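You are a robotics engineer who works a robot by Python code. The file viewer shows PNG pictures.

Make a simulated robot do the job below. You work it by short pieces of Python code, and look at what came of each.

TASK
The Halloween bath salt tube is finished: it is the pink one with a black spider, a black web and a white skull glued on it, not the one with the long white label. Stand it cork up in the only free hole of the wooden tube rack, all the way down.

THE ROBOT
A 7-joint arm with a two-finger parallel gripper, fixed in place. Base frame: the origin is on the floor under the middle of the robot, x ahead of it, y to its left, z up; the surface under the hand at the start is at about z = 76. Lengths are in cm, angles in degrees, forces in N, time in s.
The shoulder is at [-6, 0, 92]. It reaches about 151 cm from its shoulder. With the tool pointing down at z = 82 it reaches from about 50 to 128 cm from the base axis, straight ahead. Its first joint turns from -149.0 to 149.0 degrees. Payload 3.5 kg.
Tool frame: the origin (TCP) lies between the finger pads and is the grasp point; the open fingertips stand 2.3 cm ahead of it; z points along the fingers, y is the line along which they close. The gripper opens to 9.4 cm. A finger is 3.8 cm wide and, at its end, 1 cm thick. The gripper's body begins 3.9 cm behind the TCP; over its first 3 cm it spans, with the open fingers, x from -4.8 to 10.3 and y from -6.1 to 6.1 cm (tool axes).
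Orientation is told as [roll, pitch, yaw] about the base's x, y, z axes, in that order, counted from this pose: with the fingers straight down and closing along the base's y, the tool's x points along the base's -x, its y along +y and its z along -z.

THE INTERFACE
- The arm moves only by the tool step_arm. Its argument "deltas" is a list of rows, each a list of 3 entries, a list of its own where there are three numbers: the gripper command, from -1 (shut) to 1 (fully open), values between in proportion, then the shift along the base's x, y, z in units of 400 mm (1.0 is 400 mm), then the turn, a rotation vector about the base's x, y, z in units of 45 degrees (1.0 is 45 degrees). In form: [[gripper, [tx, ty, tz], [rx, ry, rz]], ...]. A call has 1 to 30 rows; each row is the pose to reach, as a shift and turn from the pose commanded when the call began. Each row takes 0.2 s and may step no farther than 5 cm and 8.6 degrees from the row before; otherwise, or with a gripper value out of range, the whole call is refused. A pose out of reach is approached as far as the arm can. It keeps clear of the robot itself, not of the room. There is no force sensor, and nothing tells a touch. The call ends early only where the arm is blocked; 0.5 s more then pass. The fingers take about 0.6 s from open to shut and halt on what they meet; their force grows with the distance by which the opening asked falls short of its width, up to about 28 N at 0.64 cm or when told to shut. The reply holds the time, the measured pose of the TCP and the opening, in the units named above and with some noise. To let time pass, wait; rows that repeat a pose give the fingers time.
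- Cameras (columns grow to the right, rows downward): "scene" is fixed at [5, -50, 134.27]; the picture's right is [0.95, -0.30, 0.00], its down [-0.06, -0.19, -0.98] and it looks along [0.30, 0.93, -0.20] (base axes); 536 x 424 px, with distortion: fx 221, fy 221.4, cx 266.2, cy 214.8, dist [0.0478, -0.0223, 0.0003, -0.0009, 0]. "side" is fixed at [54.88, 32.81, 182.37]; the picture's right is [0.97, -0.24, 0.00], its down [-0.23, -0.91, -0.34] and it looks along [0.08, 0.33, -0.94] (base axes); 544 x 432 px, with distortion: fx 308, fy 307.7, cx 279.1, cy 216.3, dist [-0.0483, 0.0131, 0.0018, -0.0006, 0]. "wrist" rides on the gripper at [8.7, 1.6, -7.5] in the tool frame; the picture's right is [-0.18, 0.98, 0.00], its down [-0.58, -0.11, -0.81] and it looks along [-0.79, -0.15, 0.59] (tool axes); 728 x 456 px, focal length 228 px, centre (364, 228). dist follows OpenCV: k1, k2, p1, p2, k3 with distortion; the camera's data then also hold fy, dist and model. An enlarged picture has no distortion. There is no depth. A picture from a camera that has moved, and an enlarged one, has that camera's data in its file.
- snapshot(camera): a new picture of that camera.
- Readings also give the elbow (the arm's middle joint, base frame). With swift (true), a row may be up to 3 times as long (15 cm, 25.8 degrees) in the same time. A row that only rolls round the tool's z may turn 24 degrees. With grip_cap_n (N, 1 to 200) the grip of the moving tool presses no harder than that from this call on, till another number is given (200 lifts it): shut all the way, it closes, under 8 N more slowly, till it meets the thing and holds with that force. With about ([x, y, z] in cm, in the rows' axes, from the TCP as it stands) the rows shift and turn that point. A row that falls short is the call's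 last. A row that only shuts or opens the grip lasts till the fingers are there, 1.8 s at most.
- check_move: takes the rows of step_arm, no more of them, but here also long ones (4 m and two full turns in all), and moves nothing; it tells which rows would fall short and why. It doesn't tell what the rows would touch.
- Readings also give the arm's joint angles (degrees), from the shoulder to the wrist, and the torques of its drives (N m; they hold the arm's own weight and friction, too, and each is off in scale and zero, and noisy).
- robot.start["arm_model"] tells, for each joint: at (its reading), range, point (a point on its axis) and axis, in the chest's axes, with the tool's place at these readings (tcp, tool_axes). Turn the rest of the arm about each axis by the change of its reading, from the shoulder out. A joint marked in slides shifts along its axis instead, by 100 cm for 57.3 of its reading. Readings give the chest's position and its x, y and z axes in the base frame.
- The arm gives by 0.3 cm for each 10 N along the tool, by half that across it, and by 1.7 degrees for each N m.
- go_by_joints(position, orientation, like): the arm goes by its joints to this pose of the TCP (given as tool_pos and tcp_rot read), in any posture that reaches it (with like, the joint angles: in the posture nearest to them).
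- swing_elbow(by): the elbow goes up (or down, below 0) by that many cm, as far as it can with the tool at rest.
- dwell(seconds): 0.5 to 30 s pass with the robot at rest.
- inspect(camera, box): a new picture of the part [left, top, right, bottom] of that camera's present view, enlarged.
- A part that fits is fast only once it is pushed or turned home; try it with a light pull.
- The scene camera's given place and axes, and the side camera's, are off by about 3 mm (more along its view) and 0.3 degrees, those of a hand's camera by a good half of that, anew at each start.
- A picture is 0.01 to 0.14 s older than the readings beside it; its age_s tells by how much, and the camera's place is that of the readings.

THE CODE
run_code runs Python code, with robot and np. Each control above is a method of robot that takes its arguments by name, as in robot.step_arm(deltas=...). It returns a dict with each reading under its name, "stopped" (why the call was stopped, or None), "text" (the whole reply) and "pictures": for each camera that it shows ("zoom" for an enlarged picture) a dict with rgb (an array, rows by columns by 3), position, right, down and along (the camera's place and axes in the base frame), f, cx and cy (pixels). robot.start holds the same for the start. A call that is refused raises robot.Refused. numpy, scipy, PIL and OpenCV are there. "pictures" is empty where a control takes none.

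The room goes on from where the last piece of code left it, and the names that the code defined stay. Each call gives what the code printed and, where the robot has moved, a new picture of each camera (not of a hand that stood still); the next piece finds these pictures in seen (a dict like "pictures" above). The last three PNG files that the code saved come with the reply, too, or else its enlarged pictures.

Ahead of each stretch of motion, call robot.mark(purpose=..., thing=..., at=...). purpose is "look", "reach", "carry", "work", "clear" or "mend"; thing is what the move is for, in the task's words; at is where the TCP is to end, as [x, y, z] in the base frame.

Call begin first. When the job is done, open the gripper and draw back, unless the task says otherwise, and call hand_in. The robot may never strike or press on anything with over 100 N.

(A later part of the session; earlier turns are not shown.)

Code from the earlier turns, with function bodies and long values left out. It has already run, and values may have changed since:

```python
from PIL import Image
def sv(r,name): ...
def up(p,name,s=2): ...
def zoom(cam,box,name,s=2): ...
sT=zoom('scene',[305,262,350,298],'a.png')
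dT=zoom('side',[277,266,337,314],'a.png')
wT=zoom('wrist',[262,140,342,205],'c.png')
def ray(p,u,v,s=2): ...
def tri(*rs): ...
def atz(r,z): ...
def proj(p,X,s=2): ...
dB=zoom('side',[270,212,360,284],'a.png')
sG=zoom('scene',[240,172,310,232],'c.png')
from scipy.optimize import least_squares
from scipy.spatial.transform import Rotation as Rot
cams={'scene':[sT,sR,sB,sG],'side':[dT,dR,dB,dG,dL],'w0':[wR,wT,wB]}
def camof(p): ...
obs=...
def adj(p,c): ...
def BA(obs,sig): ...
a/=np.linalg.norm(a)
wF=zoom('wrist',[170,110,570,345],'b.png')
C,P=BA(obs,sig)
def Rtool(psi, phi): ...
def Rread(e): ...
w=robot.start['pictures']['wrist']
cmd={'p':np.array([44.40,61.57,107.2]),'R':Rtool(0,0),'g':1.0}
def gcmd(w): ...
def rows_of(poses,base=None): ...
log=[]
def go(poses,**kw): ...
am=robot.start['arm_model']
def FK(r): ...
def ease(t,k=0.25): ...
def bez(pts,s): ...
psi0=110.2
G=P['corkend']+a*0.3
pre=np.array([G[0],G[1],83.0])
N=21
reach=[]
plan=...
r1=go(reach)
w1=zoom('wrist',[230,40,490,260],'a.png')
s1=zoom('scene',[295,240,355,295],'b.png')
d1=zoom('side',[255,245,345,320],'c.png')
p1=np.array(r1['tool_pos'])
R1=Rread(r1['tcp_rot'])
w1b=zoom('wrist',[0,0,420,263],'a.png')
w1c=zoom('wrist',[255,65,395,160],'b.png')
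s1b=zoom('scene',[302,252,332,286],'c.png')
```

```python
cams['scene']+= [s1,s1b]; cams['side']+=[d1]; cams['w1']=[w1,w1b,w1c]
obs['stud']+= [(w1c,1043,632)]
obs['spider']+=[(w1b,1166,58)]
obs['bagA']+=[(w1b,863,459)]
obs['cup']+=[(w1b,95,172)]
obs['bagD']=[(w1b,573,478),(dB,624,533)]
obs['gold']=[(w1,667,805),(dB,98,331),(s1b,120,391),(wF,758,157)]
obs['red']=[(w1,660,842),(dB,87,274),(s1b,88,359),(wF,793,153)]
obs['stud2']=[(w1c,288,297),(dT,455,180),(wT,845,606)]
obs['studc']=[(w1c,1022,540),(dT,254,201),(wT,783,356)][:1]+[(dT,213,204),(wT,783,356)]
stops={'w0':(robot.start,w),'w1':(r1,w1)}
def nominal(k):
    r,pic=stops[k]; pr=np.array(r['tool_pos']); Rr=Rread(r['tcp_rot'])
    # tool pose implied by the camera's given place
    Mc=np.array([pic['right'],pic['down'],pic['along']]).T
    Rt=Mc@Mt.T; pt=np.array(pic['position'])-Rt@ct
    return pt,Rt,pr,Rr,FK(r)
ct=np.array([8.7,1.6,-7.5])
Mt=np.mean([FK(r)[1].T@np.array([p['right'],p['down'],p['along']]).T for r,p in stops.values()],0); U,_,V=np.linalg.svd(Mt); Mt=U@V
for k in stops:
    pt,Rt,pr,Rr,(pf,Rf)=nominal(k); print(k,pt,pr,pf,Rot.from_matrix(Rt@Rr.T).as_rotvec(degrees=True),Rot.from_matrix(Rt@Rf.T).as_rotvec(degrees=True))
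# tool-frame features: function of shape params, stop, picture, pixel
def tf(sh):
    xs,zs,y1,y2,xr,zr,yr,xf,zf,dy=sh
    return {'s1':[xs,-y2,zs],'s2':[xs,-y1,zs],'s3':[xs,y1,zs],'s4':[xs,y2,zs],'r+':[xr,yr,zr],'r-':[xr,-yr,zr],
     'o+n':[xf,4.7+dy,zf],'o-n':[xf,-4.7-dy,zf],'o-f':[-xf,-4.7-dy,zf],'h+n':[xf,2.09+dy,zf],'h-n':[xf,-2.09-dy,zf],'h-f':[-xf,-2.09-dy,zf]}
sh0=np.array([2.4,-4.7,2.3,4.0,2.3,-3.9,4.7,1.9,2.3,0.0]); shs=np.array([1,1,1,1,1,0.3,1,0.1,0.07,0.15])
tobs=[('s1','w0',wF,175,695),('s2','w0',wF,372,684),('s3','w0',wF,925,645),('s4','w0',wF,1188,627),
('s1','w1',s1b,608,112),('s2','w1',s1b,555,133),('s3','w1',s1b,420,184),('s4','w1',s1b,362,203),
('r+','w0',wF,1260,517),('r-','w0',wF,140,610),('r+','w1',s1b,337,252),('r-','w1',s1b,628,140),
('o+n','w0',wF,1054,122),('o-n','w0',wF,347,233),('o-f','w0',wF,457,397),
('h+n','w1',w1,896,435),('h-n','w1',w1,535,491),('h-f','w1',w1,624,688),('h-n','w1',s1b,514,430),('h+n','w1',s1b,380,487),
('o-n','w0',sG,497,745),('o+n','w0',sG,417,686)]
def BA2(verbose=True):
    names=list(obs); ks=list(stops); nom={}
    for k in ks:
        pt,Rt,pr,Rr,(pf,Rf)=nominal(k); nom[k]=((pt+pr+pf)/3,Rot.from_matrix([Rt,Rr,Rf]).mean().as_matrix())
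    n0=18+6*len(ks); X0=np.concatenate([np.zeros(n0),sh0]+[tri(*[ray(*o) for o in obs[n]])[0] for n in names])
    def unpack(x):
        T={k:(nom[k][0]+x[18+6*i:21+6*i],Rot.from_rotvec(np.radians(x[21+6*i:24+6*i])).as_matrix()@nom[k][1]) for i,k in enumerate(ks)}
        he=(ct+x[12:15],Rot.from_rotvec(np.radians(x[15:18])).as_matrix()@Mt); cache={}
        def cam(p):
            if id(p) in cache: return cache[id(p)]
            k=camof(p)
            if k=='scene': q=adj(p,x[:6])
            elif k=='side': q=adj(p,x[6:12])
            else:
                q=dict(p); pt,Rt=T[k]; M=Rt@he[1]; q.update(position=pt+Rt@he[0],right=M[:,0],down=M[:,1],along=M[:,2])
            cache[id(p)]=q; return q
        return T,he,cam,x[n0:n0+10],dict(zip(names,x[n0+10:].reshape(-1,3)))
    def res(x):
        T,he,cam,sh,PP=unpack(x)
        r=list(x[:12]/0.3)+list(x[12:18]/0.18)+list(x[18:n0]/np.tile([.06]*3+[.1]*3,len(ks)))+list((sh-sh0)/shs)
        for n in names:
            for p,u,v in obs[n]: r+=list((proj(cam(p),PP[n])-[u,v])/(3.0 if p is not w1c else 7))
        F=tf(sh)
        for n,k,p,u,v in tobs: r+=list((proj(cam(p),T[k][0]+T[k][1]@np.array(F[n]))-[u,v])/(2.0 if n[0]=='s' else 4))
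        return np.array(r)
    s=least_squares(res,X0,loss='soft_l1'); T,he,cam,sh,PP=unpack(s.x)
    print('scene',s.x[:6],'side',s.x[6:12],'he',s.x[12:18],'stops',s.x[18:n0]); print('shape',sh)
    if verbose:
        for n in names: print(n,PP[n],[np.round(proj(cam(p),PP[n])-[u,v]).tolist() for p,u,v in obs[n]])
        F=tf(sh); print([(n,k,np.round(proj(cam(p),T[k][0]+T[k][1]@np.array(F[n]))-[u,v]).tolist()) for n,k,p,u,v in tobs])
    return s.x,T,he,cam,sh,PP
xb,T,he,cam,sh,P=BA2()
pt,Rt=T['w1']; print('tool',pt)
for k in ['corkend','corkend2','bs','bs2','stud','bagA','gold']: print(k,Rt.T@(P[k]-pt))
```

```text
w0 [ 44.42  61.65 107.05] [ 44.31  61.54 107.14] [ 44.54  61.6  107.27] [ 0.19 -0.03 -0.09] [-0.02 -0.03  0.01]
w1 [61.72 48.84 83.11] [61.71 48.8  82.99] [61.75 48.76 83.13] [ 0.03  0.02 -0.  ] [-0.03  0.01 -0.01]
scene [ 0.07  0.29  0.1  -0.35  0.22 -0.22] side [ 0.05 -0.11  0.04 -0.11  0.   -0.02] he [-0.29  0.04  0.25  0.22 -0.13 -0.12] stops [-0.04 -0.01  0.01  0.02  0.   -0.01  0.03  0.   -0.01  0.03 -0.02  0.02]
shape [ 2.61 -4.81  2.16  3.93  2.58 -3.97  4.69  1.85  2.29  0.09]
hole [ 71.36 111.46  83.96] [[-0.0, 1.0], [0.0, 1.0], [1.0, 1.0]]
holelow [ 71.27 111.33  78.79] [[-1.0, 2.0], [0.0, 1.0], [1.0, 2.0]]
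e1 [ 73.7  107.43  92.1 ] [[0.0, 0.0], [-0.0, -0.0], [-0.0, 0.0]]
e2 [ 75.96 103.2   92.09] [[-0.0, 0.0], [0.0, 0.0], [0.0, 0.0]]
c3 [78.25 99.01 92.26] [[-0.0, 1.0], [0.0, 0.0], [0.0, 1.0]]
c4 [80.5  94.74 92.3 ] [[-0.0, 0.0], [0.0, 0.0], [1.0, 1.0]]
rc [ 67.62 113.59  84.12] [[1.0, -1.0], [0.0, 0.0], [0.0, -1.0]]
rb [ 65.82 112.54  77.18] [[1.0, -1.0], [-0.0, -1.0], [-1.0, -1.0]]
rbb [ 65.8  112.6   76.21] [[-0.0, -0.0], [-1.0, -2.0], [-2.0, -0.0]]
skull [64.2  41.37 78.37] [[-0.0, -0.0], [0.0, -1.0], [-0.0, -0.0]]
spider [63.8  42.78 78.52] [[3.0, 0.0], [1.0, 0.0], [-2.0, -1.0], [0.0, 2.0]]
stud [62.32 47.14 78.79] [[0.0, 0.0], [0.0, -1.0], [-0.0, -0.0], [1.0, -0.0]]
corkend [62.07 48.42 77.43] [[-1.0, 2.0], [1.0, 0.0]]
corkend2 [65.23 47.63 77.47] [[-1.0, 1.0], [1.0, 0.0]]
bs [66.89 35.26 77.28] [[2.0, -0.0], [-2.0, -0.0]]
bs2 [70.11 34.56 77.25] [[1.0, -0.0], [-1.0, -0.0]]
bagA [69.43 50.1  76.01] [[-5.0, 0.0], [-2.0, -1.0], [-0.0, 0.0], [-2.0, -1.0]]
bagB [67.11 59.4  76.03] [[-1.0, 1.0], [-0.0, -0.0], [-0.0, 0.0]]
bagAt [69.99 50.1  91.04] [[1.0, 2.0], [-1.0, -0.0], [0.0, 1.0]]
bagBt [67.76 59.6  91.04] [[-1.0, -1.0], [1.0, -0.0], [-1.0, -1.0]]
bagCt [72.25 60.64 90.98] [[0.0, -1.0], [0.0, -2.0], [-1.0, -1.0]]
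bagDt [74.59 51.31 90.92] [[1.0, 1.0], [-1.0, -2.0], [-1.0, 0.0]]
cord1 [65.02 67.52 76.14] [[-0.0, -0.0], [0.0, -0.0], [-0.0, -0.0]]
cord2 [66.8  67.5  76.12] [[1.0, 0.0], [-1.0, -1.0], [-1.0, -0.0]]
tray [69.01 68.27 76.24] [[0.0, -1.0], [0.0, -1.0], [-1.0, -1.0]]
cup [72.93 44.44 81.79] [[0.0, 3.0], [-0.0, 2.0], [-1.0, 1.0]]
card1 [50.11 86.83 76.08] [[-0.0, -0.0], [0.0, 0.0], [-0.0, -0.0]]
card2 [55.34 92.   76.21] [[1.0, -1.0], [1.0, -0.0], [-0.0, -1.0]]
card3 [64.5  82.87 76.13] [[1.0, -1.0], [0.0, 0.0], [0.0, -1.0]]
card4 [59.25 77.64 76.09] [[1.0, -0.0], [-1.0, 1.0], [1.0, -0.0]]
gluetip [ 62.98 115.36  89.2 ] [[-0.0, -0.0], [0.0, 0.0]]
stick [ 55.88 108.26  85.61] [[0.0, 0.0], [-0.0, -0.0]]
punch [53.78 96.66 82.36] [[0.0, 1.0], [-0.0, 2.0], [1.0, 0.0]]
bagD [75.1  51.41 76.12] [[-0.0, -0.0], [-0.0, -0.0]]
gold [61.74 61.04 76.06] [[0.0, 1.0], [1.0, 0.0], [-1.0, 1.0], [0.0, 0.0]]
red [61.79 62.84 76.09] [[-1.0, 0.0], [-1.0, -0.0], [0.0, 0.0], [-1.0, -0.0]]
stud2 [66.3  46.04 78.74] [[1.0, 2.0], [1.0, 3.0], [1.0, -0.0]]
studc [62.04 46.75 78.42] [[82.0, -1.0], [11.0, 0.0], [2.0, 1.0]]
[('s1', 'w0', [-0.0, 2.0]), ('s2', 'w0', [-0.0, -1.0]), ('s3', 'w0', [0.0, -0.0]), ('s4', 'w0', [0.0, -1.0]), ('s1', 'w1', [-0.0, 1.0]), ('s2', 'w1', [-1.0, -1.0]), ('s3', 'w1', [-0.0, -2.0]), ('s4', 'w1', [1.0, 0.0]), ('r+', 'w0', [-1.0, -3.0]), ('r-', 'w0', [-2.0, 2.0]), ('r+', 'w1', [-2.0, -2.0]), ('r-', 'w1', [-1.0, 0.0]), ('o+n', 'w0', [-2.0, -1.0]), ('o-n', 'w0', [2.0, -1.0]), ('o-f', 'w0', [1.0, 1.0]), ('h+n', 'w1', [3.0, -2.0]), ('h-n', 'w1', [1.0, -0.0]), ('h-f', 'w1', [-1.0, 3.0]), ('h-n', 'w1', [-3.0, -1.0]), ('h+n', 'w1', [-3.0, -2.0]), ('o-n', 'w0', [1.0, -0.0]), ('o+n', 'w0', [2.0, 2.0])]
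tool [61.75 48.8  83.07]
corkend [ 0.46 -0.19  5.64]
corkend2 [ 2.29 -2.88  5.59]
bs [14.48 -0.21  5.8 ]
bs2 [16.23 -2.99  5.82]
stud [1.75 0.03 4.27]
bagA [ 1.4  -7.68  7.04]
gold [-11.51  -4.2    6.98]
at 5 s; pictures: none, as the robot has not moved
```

```python
del obs['studc']
xb,T,he,cam,sh,P=BA2(False)
pt,Rt=T['w1']
def linedist(p,u,v,A,d):
    o,e=ray(cam(p),u,v); nn=np.cross(e,d); return abs((A-o)@nn)/np.linalg.norm(nn)
def rimdist(p,u,v,A,d):
    o,e=ray(cam(p),u,v); X=o+e*((A-o)@d)/(e@d); return np.linalg.norm(X-A)
def fit_tube(side,rim,A0,z=77.32):
    def un(x):
        d=np.array([np.cos(np.radians(x[3])),np.sin(np.radians(x[3])),0]); return x[:3],d
    def res(x):
        A,d=un(x); r=[(linedist(*s,A,d)-x[4])/0.03 for s in side]+[(rimdist(*s,A,d)-x[5])/0.04 for s in rim]
        return r+[(x[2]-z)/0.1,(x[5]-1.2)/0.05]
    s=least_squares(res,np.r_[A0,110,1.25,1.2]); print(s.x,np.round(s.fun,1)); return s.x
tA=fit_tube([(w1c,1237,640),(w1c,1179,255),(w1c,1143,10),(w1c,853,730),(w1c,756,380),(w1c,638,10),(w1b,1027,5),(dT,566,777),(dT,400,527),(dT,696,720),(dT,520,470),(dT,160,180),(sT,400,497),(sT,640,621)],
 [(w1c,900,793),(w1c,1000,822),(w1c,1100,808),(w1c,1190,760),(dT,170,140),(dT,200,117),(dT,235,94)],P['corkend'])
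tB=fit_tube([(w1c,345,550),(w1c,280,400),(w1c,135,120),(w1c,742,415),(w1c,680,215),(w1b,785,5),(dT,752,785),(dT,872,720),(dT,540,250)],
 [(w1c,400,617),(w1c,490,635),(w1c,600,610),(w1c,700,545),(dT,345,137),(dT,375,115),(dT,405,93)],P['corkend2'])
print('in tool',Rt.T@(tA[:3]-pt),Rt.T@(tB[:3]-pt), 'tool yaw',np.degrees(np.arctan2(-Rt[1,0],-Rt[0,0])))
from PIL import ImageDraw
def overlay(p,name,curves,s=2,camf=None):
    im=Image.fromarray(np.asarray(p['rgb']).astype(np.uint8)); im=im.resize((im.width*s,im.height*s),Image.LANCZOS); D=ImageDraw.Draw(im)
    q=(camf or cam)(p)
    for c,col in curves: D.line([tuple(proj(q,X,s)) for X in c],fill=col,width=1)
    im.save(name)
def circ(A,d,r):
    d=np.array(d,float); u=np.cross(d,[0.3,0.2,1] if abs(d[2])<0.8 else [1,0,0]); u/=np.linalg.norm(u); v=np.cross(d,u)
    return [A+r*(np.cos(t)*u+np.sin(t)*v) for t in np.linspace(0,2*np.pi,49)]
cv=[]
for t in (tA,tB):
    d=np.array([np.cos(np.radians(t[3])),np.sin(np.radians(t[3])),0])
    cv+=[(circ(t[:3],d,t[5]),'lime')]+[(circ(t[:3]-k*d,d,t[4]),'cyan') for k in (0.3,5,14)]
overlay(w1b,'a.png',cv); overlay(dT,'b.png',cv); overlay(wT,'c.png',cv)
```

```text
scene [ 0.08  0.32  0.09 -0.35  0.22 -0.22] side [ 0.05 -0.09  0.05 -0.12  0.01 -0.04] he [-0.29  0.04  0.24  0.22 -0.12 -0.11] stops [-0.04 -0.01  0.01  0.02 -0.   -0.02  0.03  0.   -0.02  0.03 -0.02  0.02]
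shape [ 2.61 -4.82  2.16  3.93  2.58 -3.97  4.69  1.85  2.29  0.09]
[ 62.12  48.46  77.28 109.89   1.26   1.31] [-0.1 -0.6 -0.7  1.1 -0.7  0.3 -0.  -0.  -1.5  0.6 -1.7  1.3 -0.3  2.3
 -1.   0.8  1.6  0.7 -1.2 -0.3  1.  -0.4  2.1]
[ 65.21  47.66  77.47 110.19   1.23   1.22] [ 0.5 -0.8  0.7  0.   0.3  0.6  1.1 -0.8 -1.5 -0.6  0.7  0.8 -1.3 -1.3
 -3.1  5.   1.5  0.5]
in tool [ 0.44 -0.24  5.78] [ 2.25 -2.88  5.59] tool yaw 110.01893600634565
at 5 s; pictures: a.png, b.png, c.png
```

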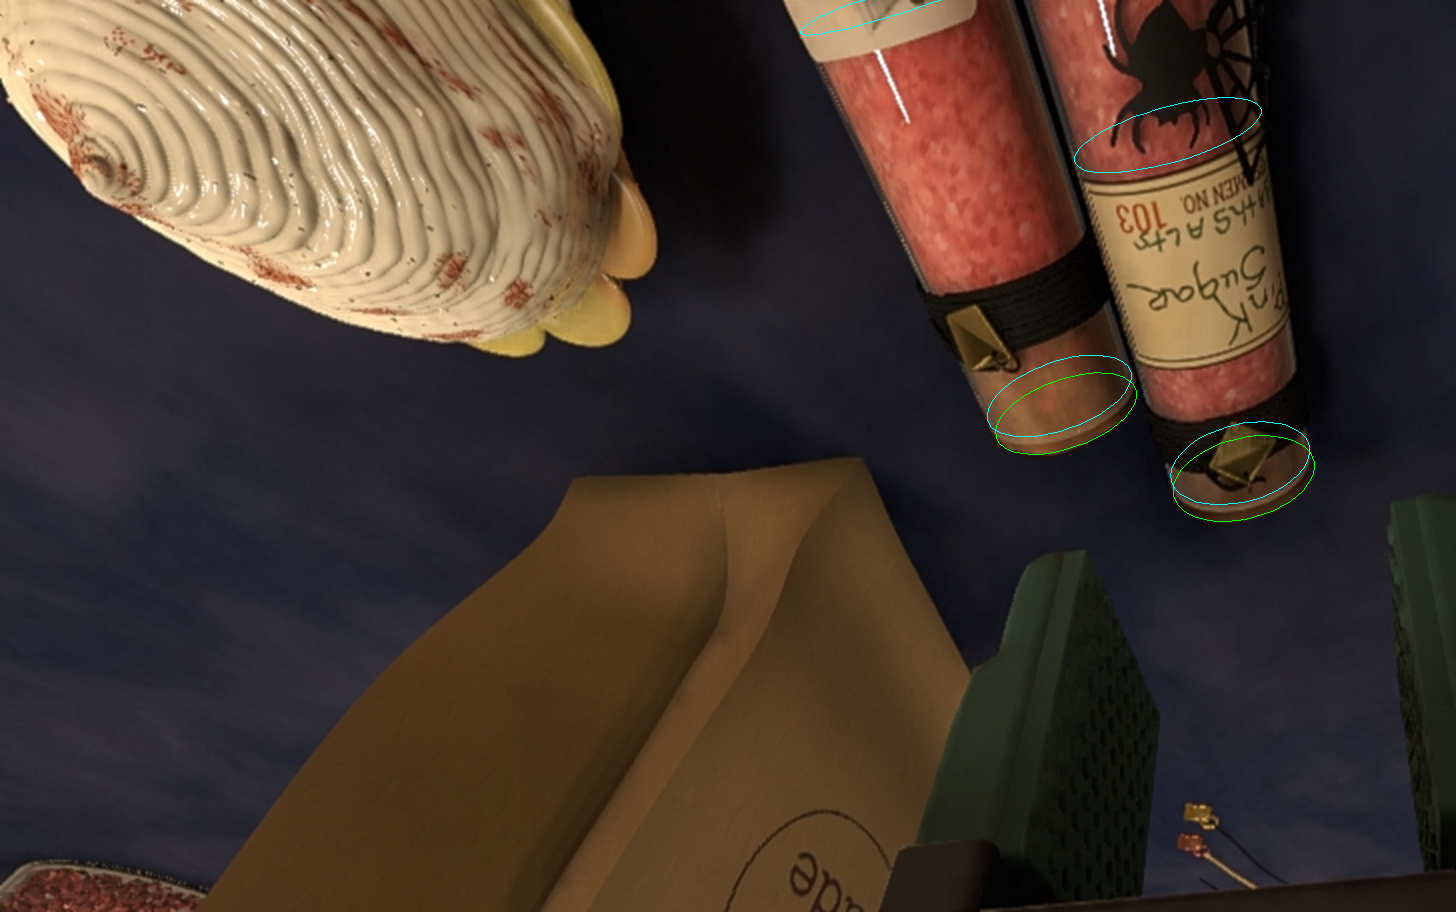

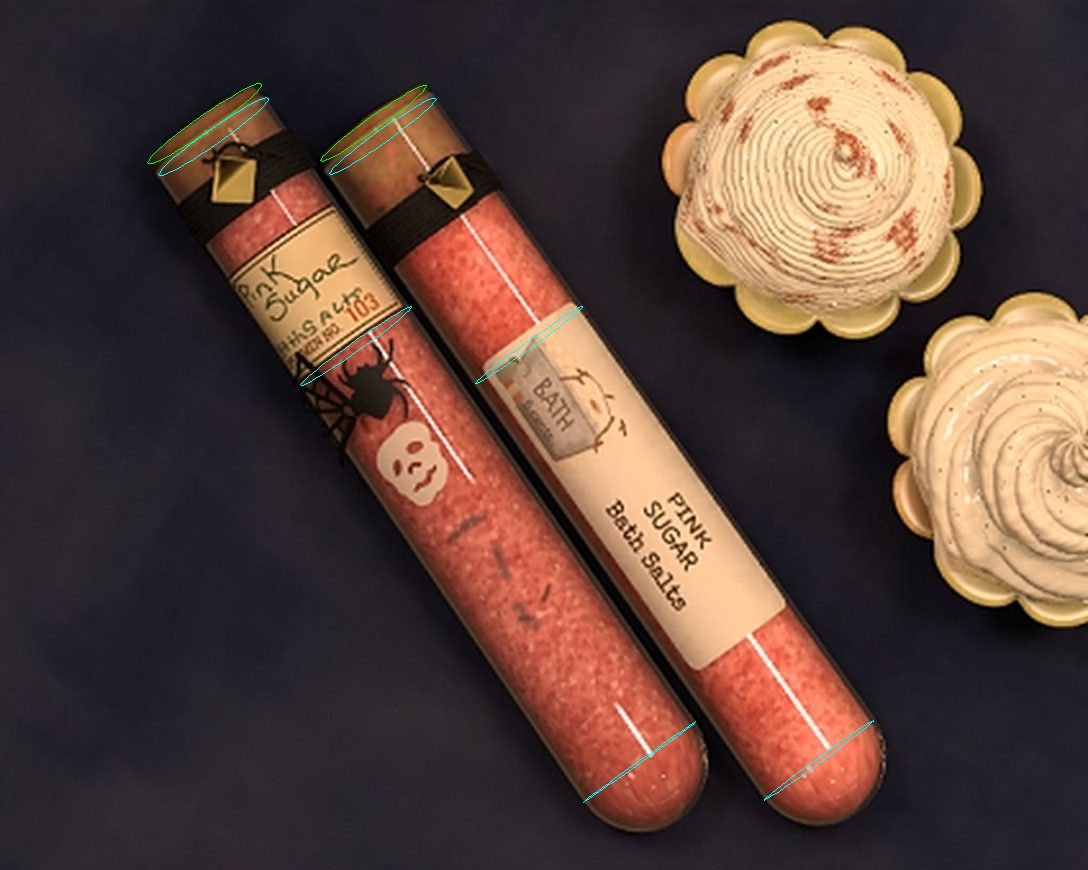

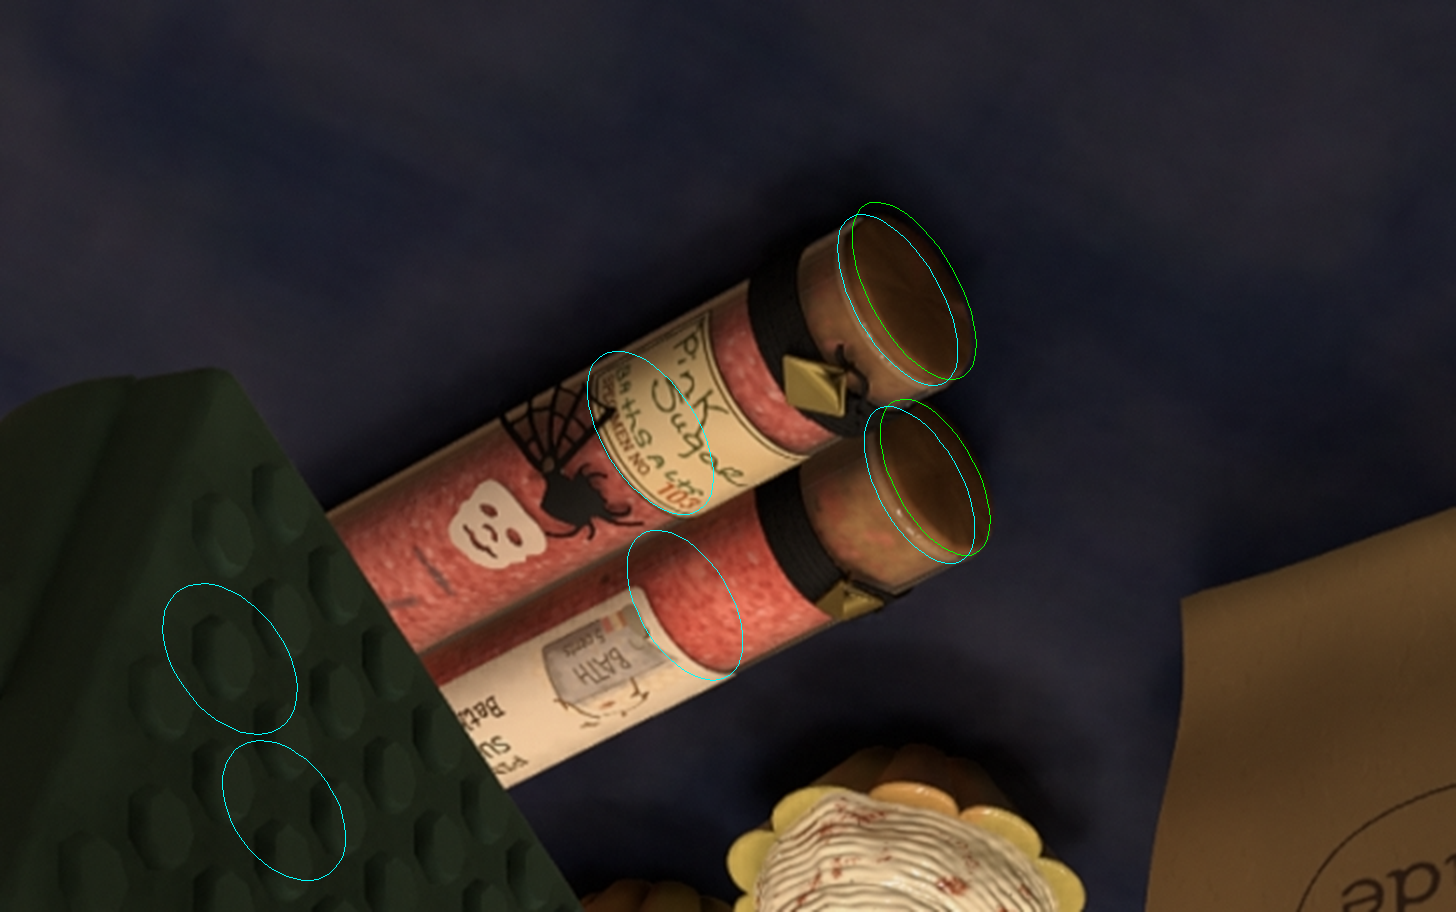

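```python
Rg=Rtool(110.2,0); pa=cmd['p'].copy(); dl=Rg@np.array([0.14,-0.16,0]); N=7
poses=[(cmd['g'],pa+dl*ease(i/4,0.4)+np.array([0,0,-4.45])*ease(i/N,0.4),Rg) for i in range(1,N+1)]
robot.mark(purpose='reach',thing='Halloween bath salt tube',at=[float(v) for v in poses[-1][1]])
r2=go(poses)
w2=zoom('wrist',[230,60,490,260],'a.png')
s2=zoom('scene',[302,256,332,290],'b.png')
```

```text
rows 7 max step [1.06 0.  ]
time_s: 7.0
tool_pos: [61.83, 48.48, 78.61]
tcp_rot: [0.1, 0.1, 110.1]
opening: 4.18
joint angles: [-35.6, 92.7, 8.3, 8.6, 0.0, -92.8, -74.5]
joint torques: [0.44, 29.64, 1.63, 0.15, 0.1, 0.0, -0.07]
elbow: [53.63, 42.82, 95.41]
joints allow a turn about the tool's z of: [240.0, -90.0]
chest position: [-5.99, 0.21, 91.9]
chest axes: [[1.0, 0.0, 0.0003], [0.0, 1.0, -0.001], [-0.0003, 0.001, 1.0]]
cmd [61.92 48.77 78.55] FK [61.83 48.64 78.74]
a.png 518.6 373.1 383.0 (456, 728, 3)
b.png 2764.2 -364.4 -511.5 (421, 536, 3)
at 7 s; pictures: scene, wrist, side, a.png, b.png
```

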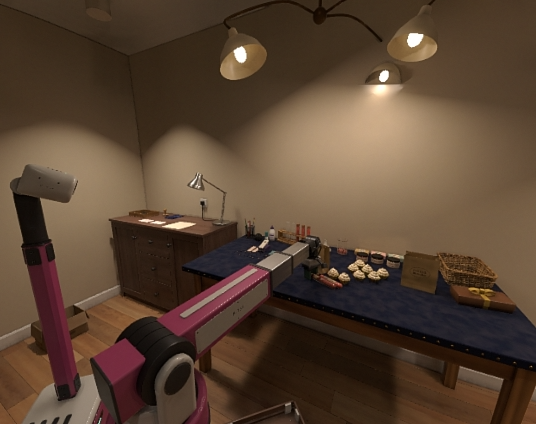

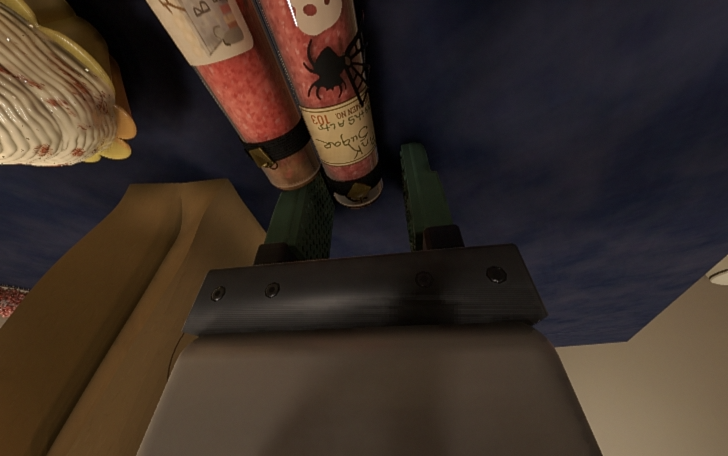

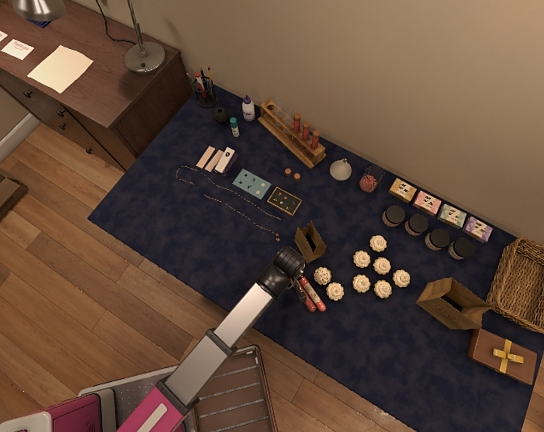

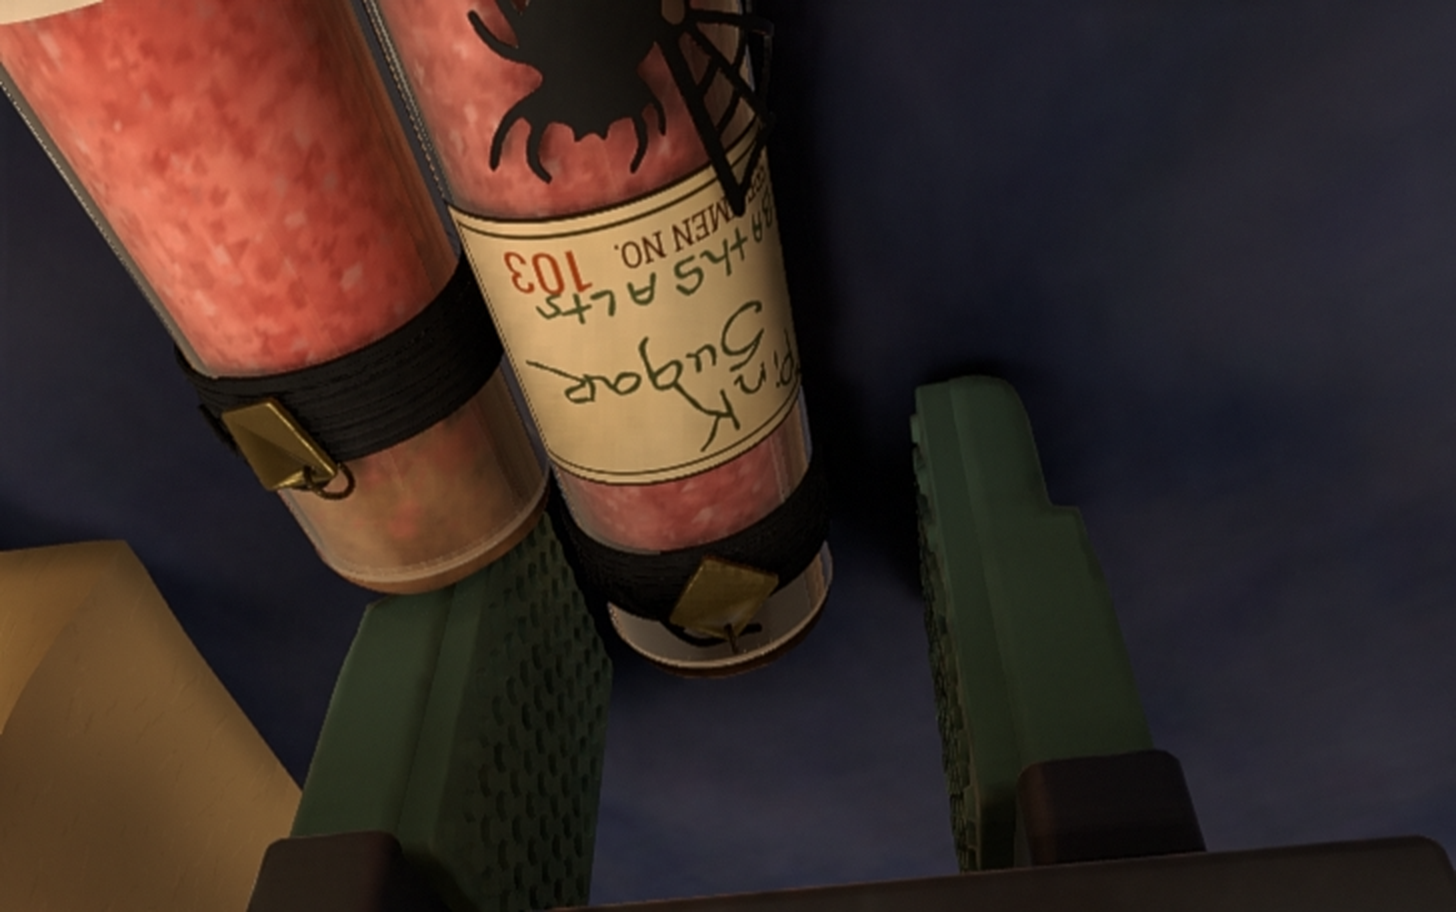

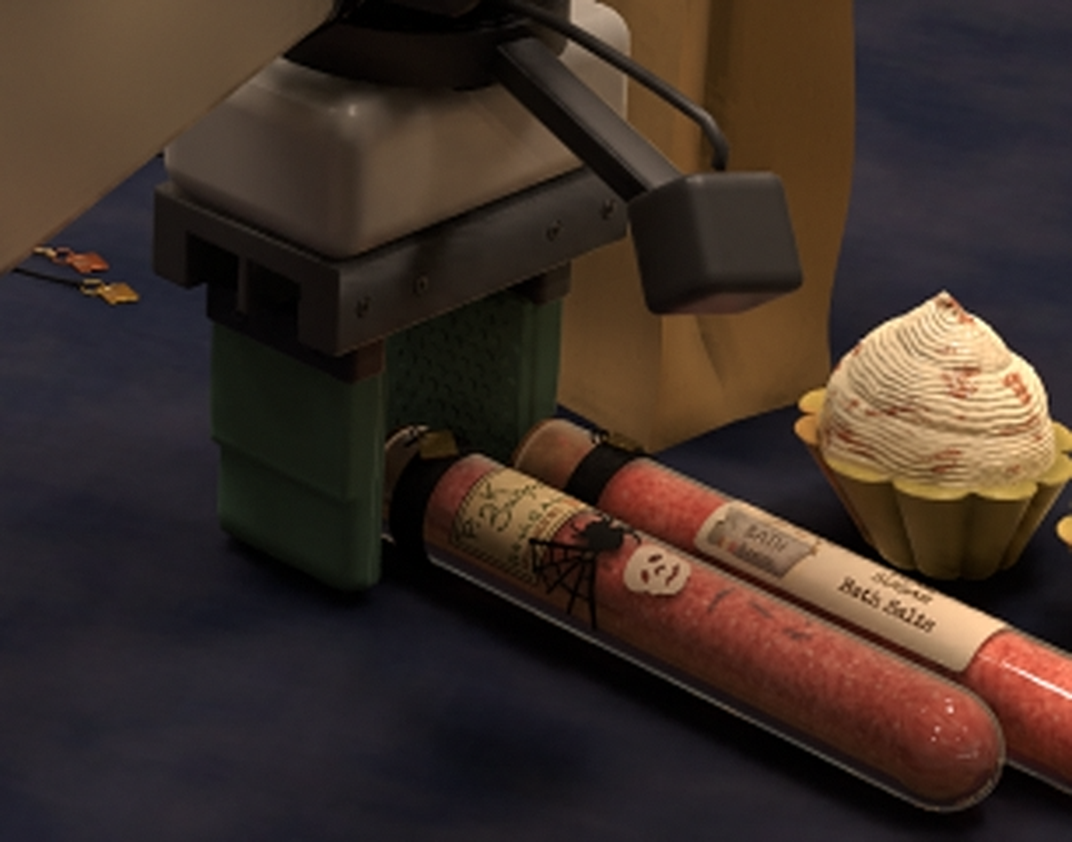

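```python
cams['w2']=[w2]; cams['scene'].append(s2); stops['w2']=(r2,w2)
obs['stud']+=[(w2,724,603)]
obs['bagA']+=[(w2,124,540)]
obs['stud2']+=[(w2,258,447)]
obs['one']=[(w2,578,272),(w1,622,93),(dT,351,311)]
tobs+=[('s1','w2',s2,607,209),('s2','w2',s2,554,231),('s3','w2',s2,420,285),('s4','w2',s2,362,306)]
xb,T,he,cam,sh,P=BA2(False)
for k in ['stud','stud2','bagA','one']: print(k,P[k],[np.round(proj(cam(p),P[k])-[u,v]).tolist() for p,u,v in obs[k]])
pt,Rt=T['w2']; print(pt)
for k in ['corkend','corkend2','bs','bs2','stud','bagA','gold']: print(k,Rt.T@(P[k]-pt))
```

```text
scene [ 0.07  0.36  0.06 -0.35  0.2  -0.22] side [ 0.03 -0.07  0.03 -0.13  0.01 -0.04] he [-0.29  0.05  0.24  0.23 -0.14 -0.11] stops [-0.05 -0.02  0.02  0.01 -0.   -0.02  0.02  0.01 -0.    0.03 -0.01  0.02
  0.02  0.   -0.02 -0.    0.01 -0.01]
shape [ 2.61 -4.82  2.16  3.93  2.58 -3.97  4.69  1.85  2.29  0.09]
stud [62.28 47.12 78.85] [[-0.0, -1.0], [0.0, -0.0], [-0.0, -0.0], [6.0, 1.0], [-2.0, -0.0]]
stud2 [66.27 46.03 78.82] [[2.0, 6.0], [2.0, 3.0], [1.0, 1.0], [0.0, -1.0]]
bagA [69.41 50.07 76.04] [[-5.0, 0.0], [-2.0, -1.0], [-0.0, 0.0], [-2.0, -2.0], [0.0, 0.0]]
one [63.77 44.28 78.55] [[0.0, 0.0], [-0.0, -1.0], [-0.0, -1.0]]
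[61.85 48.61 78.66]
corkend [ 0.25 -0.11  1.17]
corkend2 [ 2.08 -2.8   1.13]
bs [14.26 -0.11  1.35]
bs2 [16.02 -2.89  1.37]
stud [ 1.54  0.11 -0.19]
bagA [ 1.22 -7.61  2.6 ]
gold [-11.7   -4.16   2.55]
at 7 s; pictures: none, as the robot has not moved
```

```python
pa=cmd['p'].copy()
robot.mark(purpose='reach',thing='Halloween bath salt tube',at=[float(v) for v in pa])
r3=go([(-1,pa,Rg)])
w3=zoom('wrist',[200,0,520,260],'a.png')
d3=zoom('side',[277,266,337,314],'b.png')
```

```text
rows 1 max step [0 0]
time_s: 7.9
tool_pos: [61.82, 48.49, 78.6]
tcp_rot: [0.1, 0.3, 110.1]
opening: 2.65
joint angles: [-35.6, 92.7, 8.3, 8.6, -0.2, -92.8, -74.4]
joint torques: [-0.18, 31.0, 1.68, 0.33, -0.04, -0.03, -0.2]
elbow: [53.63, 42.82, 95.41]
joints allow a turn about the tool's z of: [240.0, -90.0]
chest position: [-5.99, 0.21, 91.9]
chest axes: [[1.0, 0.0, 0.0003], [0.0, 1.0, -0.001], [-0.0003, 0.001, 1.0]]
cmd [61.92 48.77 78.55] FK [61.87 48.59 78.74]
a.png 398.9 371.0 399.9 (456, 728, 3)
b.png 2762.1 20.1 -446.1 (435, 544, 3)
at 8 s; pictures: scene, wrist, side, a.png, b.png
```

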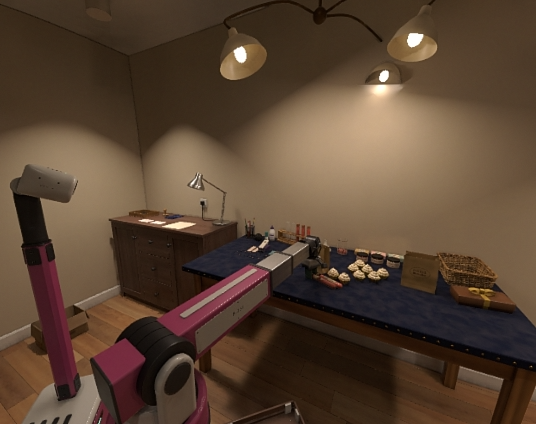

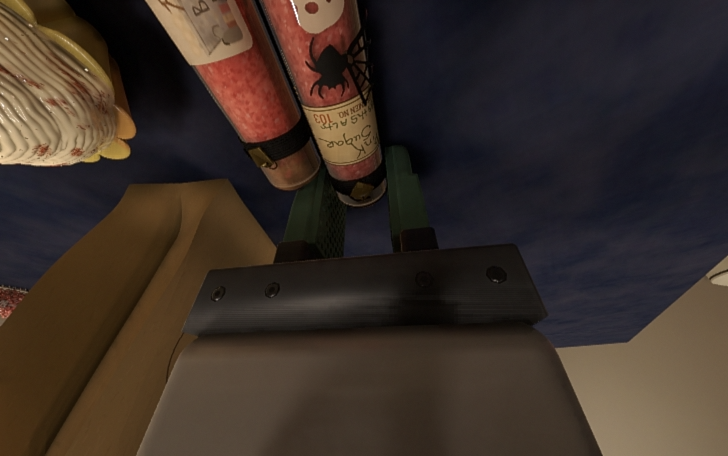

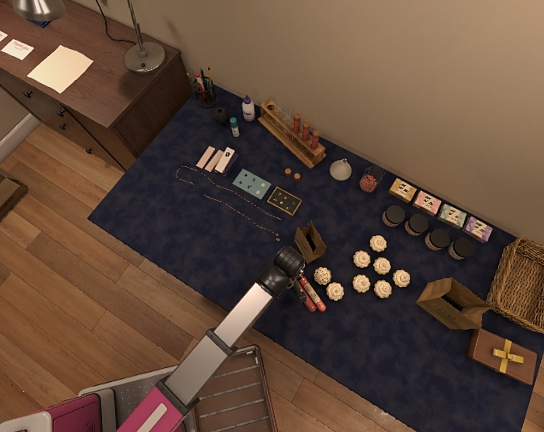

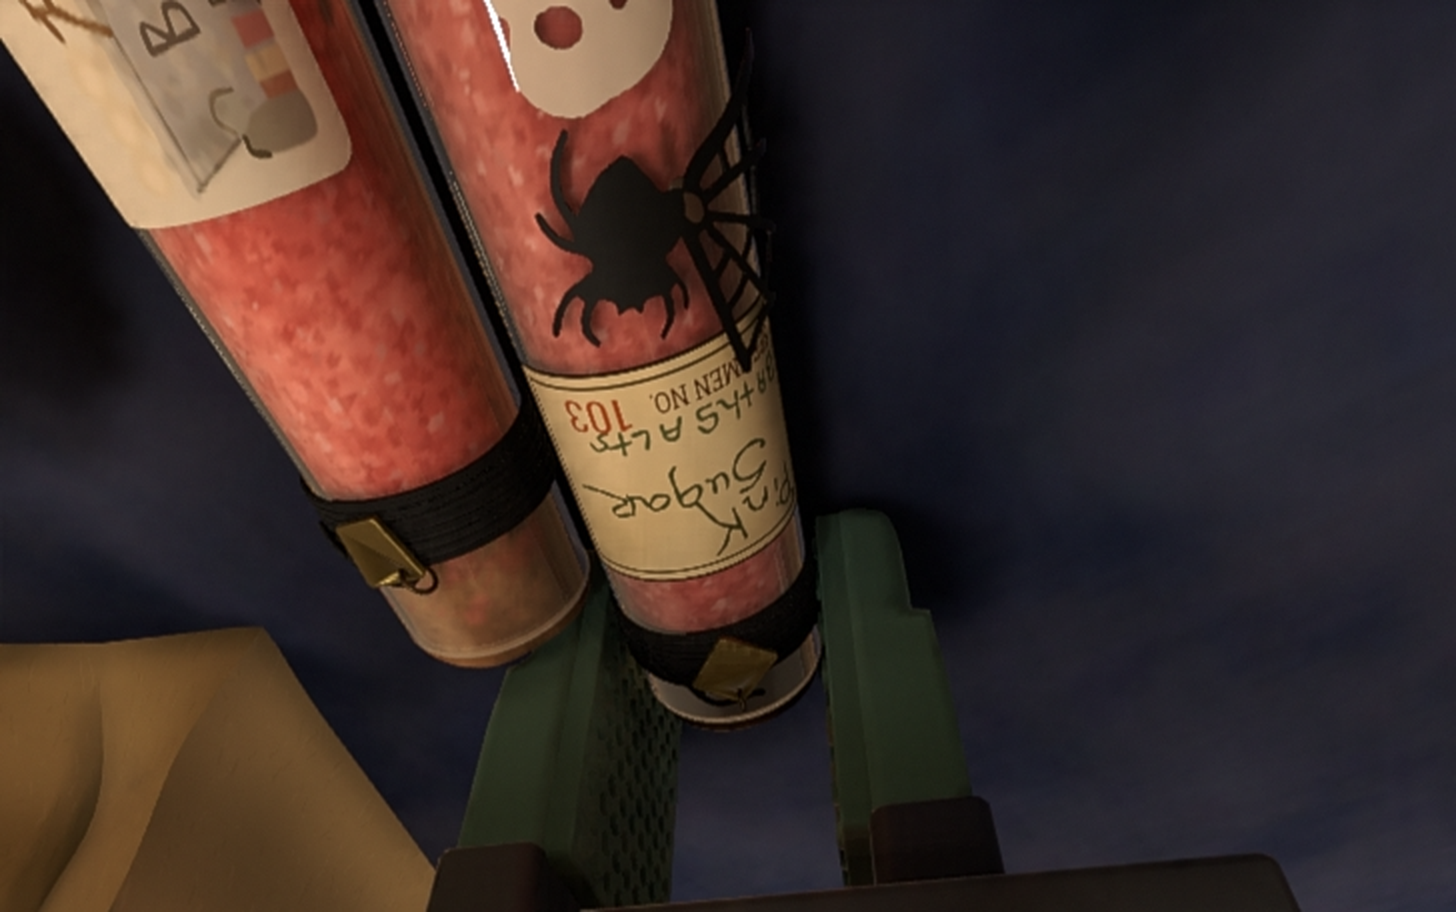

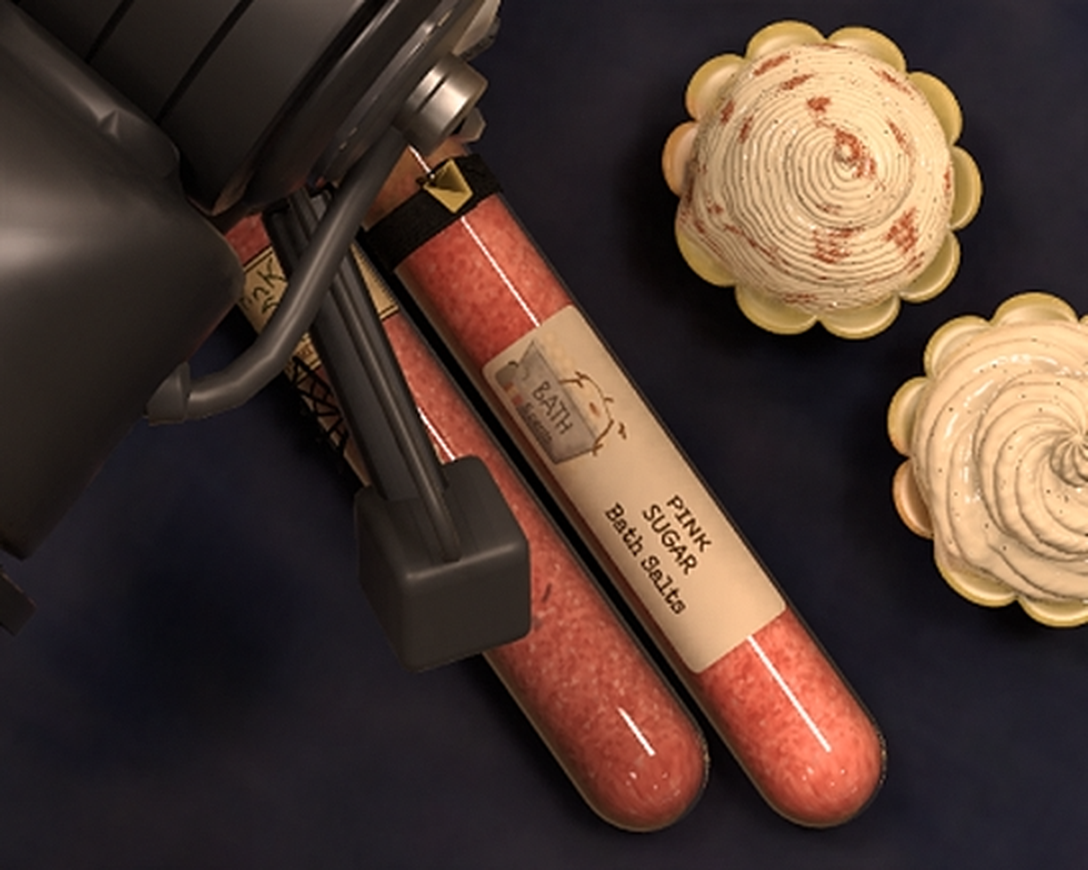

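```python
pa=cmd['p'].copy(); N=6
dl=Rg@np.array([0,0.5,0])
poses=[(-1,pa+(dl+np.array([0,0,4.0]))*ease(i/N,0.4),Rtool(110.2,5*ease(i/N,0.4))) for i in range(1,N+1)]
robot.mark(purpose='carry',thing='Halloween bath salt tube',at=[float(v) for v in poses[-1][1]])
r4=go(poses)
w4=zoom('wrist',[200,0,520,260],'a.png')
s4=zoom('scene',[302,252,350,294],'b.png')
d4=zoom('side',[277,266,337,314],'c.png')
```

```text
rows 6 max step [1.08 1.34]
time_s: 9.6
tool_pos: [61.47, 48.41, 82.64]
tcp_rot: [0.0, -4.9, 110.1]
opening: 1.68
joint angles: [-34.6, 95.5, 8.2, 8.4, 4.9, -94.1, -75.1]
joint torques: [0.15, 30.41, 4.05, 2.92, 0.02, -0.15, 0.0]
elbow: [54.15, 41.3, 98.82]
joints allow a turn about the tool's z of: [240.0, -90.0]
chest position: [-5.99, 0.21, 91.9]
chest axes: [[1.0, 0.0, 0.0003], [0.0, 1.0, -0.001], [-0.0003, 0.001, 1.0]]
cmd [61.45 48.6  82.55] FK [61.54 48.45 82.82]
a.png 398.9 371.0 399.9 (456, 728, 3)
b.png 2234.8 -333.3 -372.8 (421, 536, 3)
c.png 2762.1 20.1 -446.1 (435, 544, 3)
at 10 s; pictures: scene, wrist, side, a.png, b.png, c.png
```

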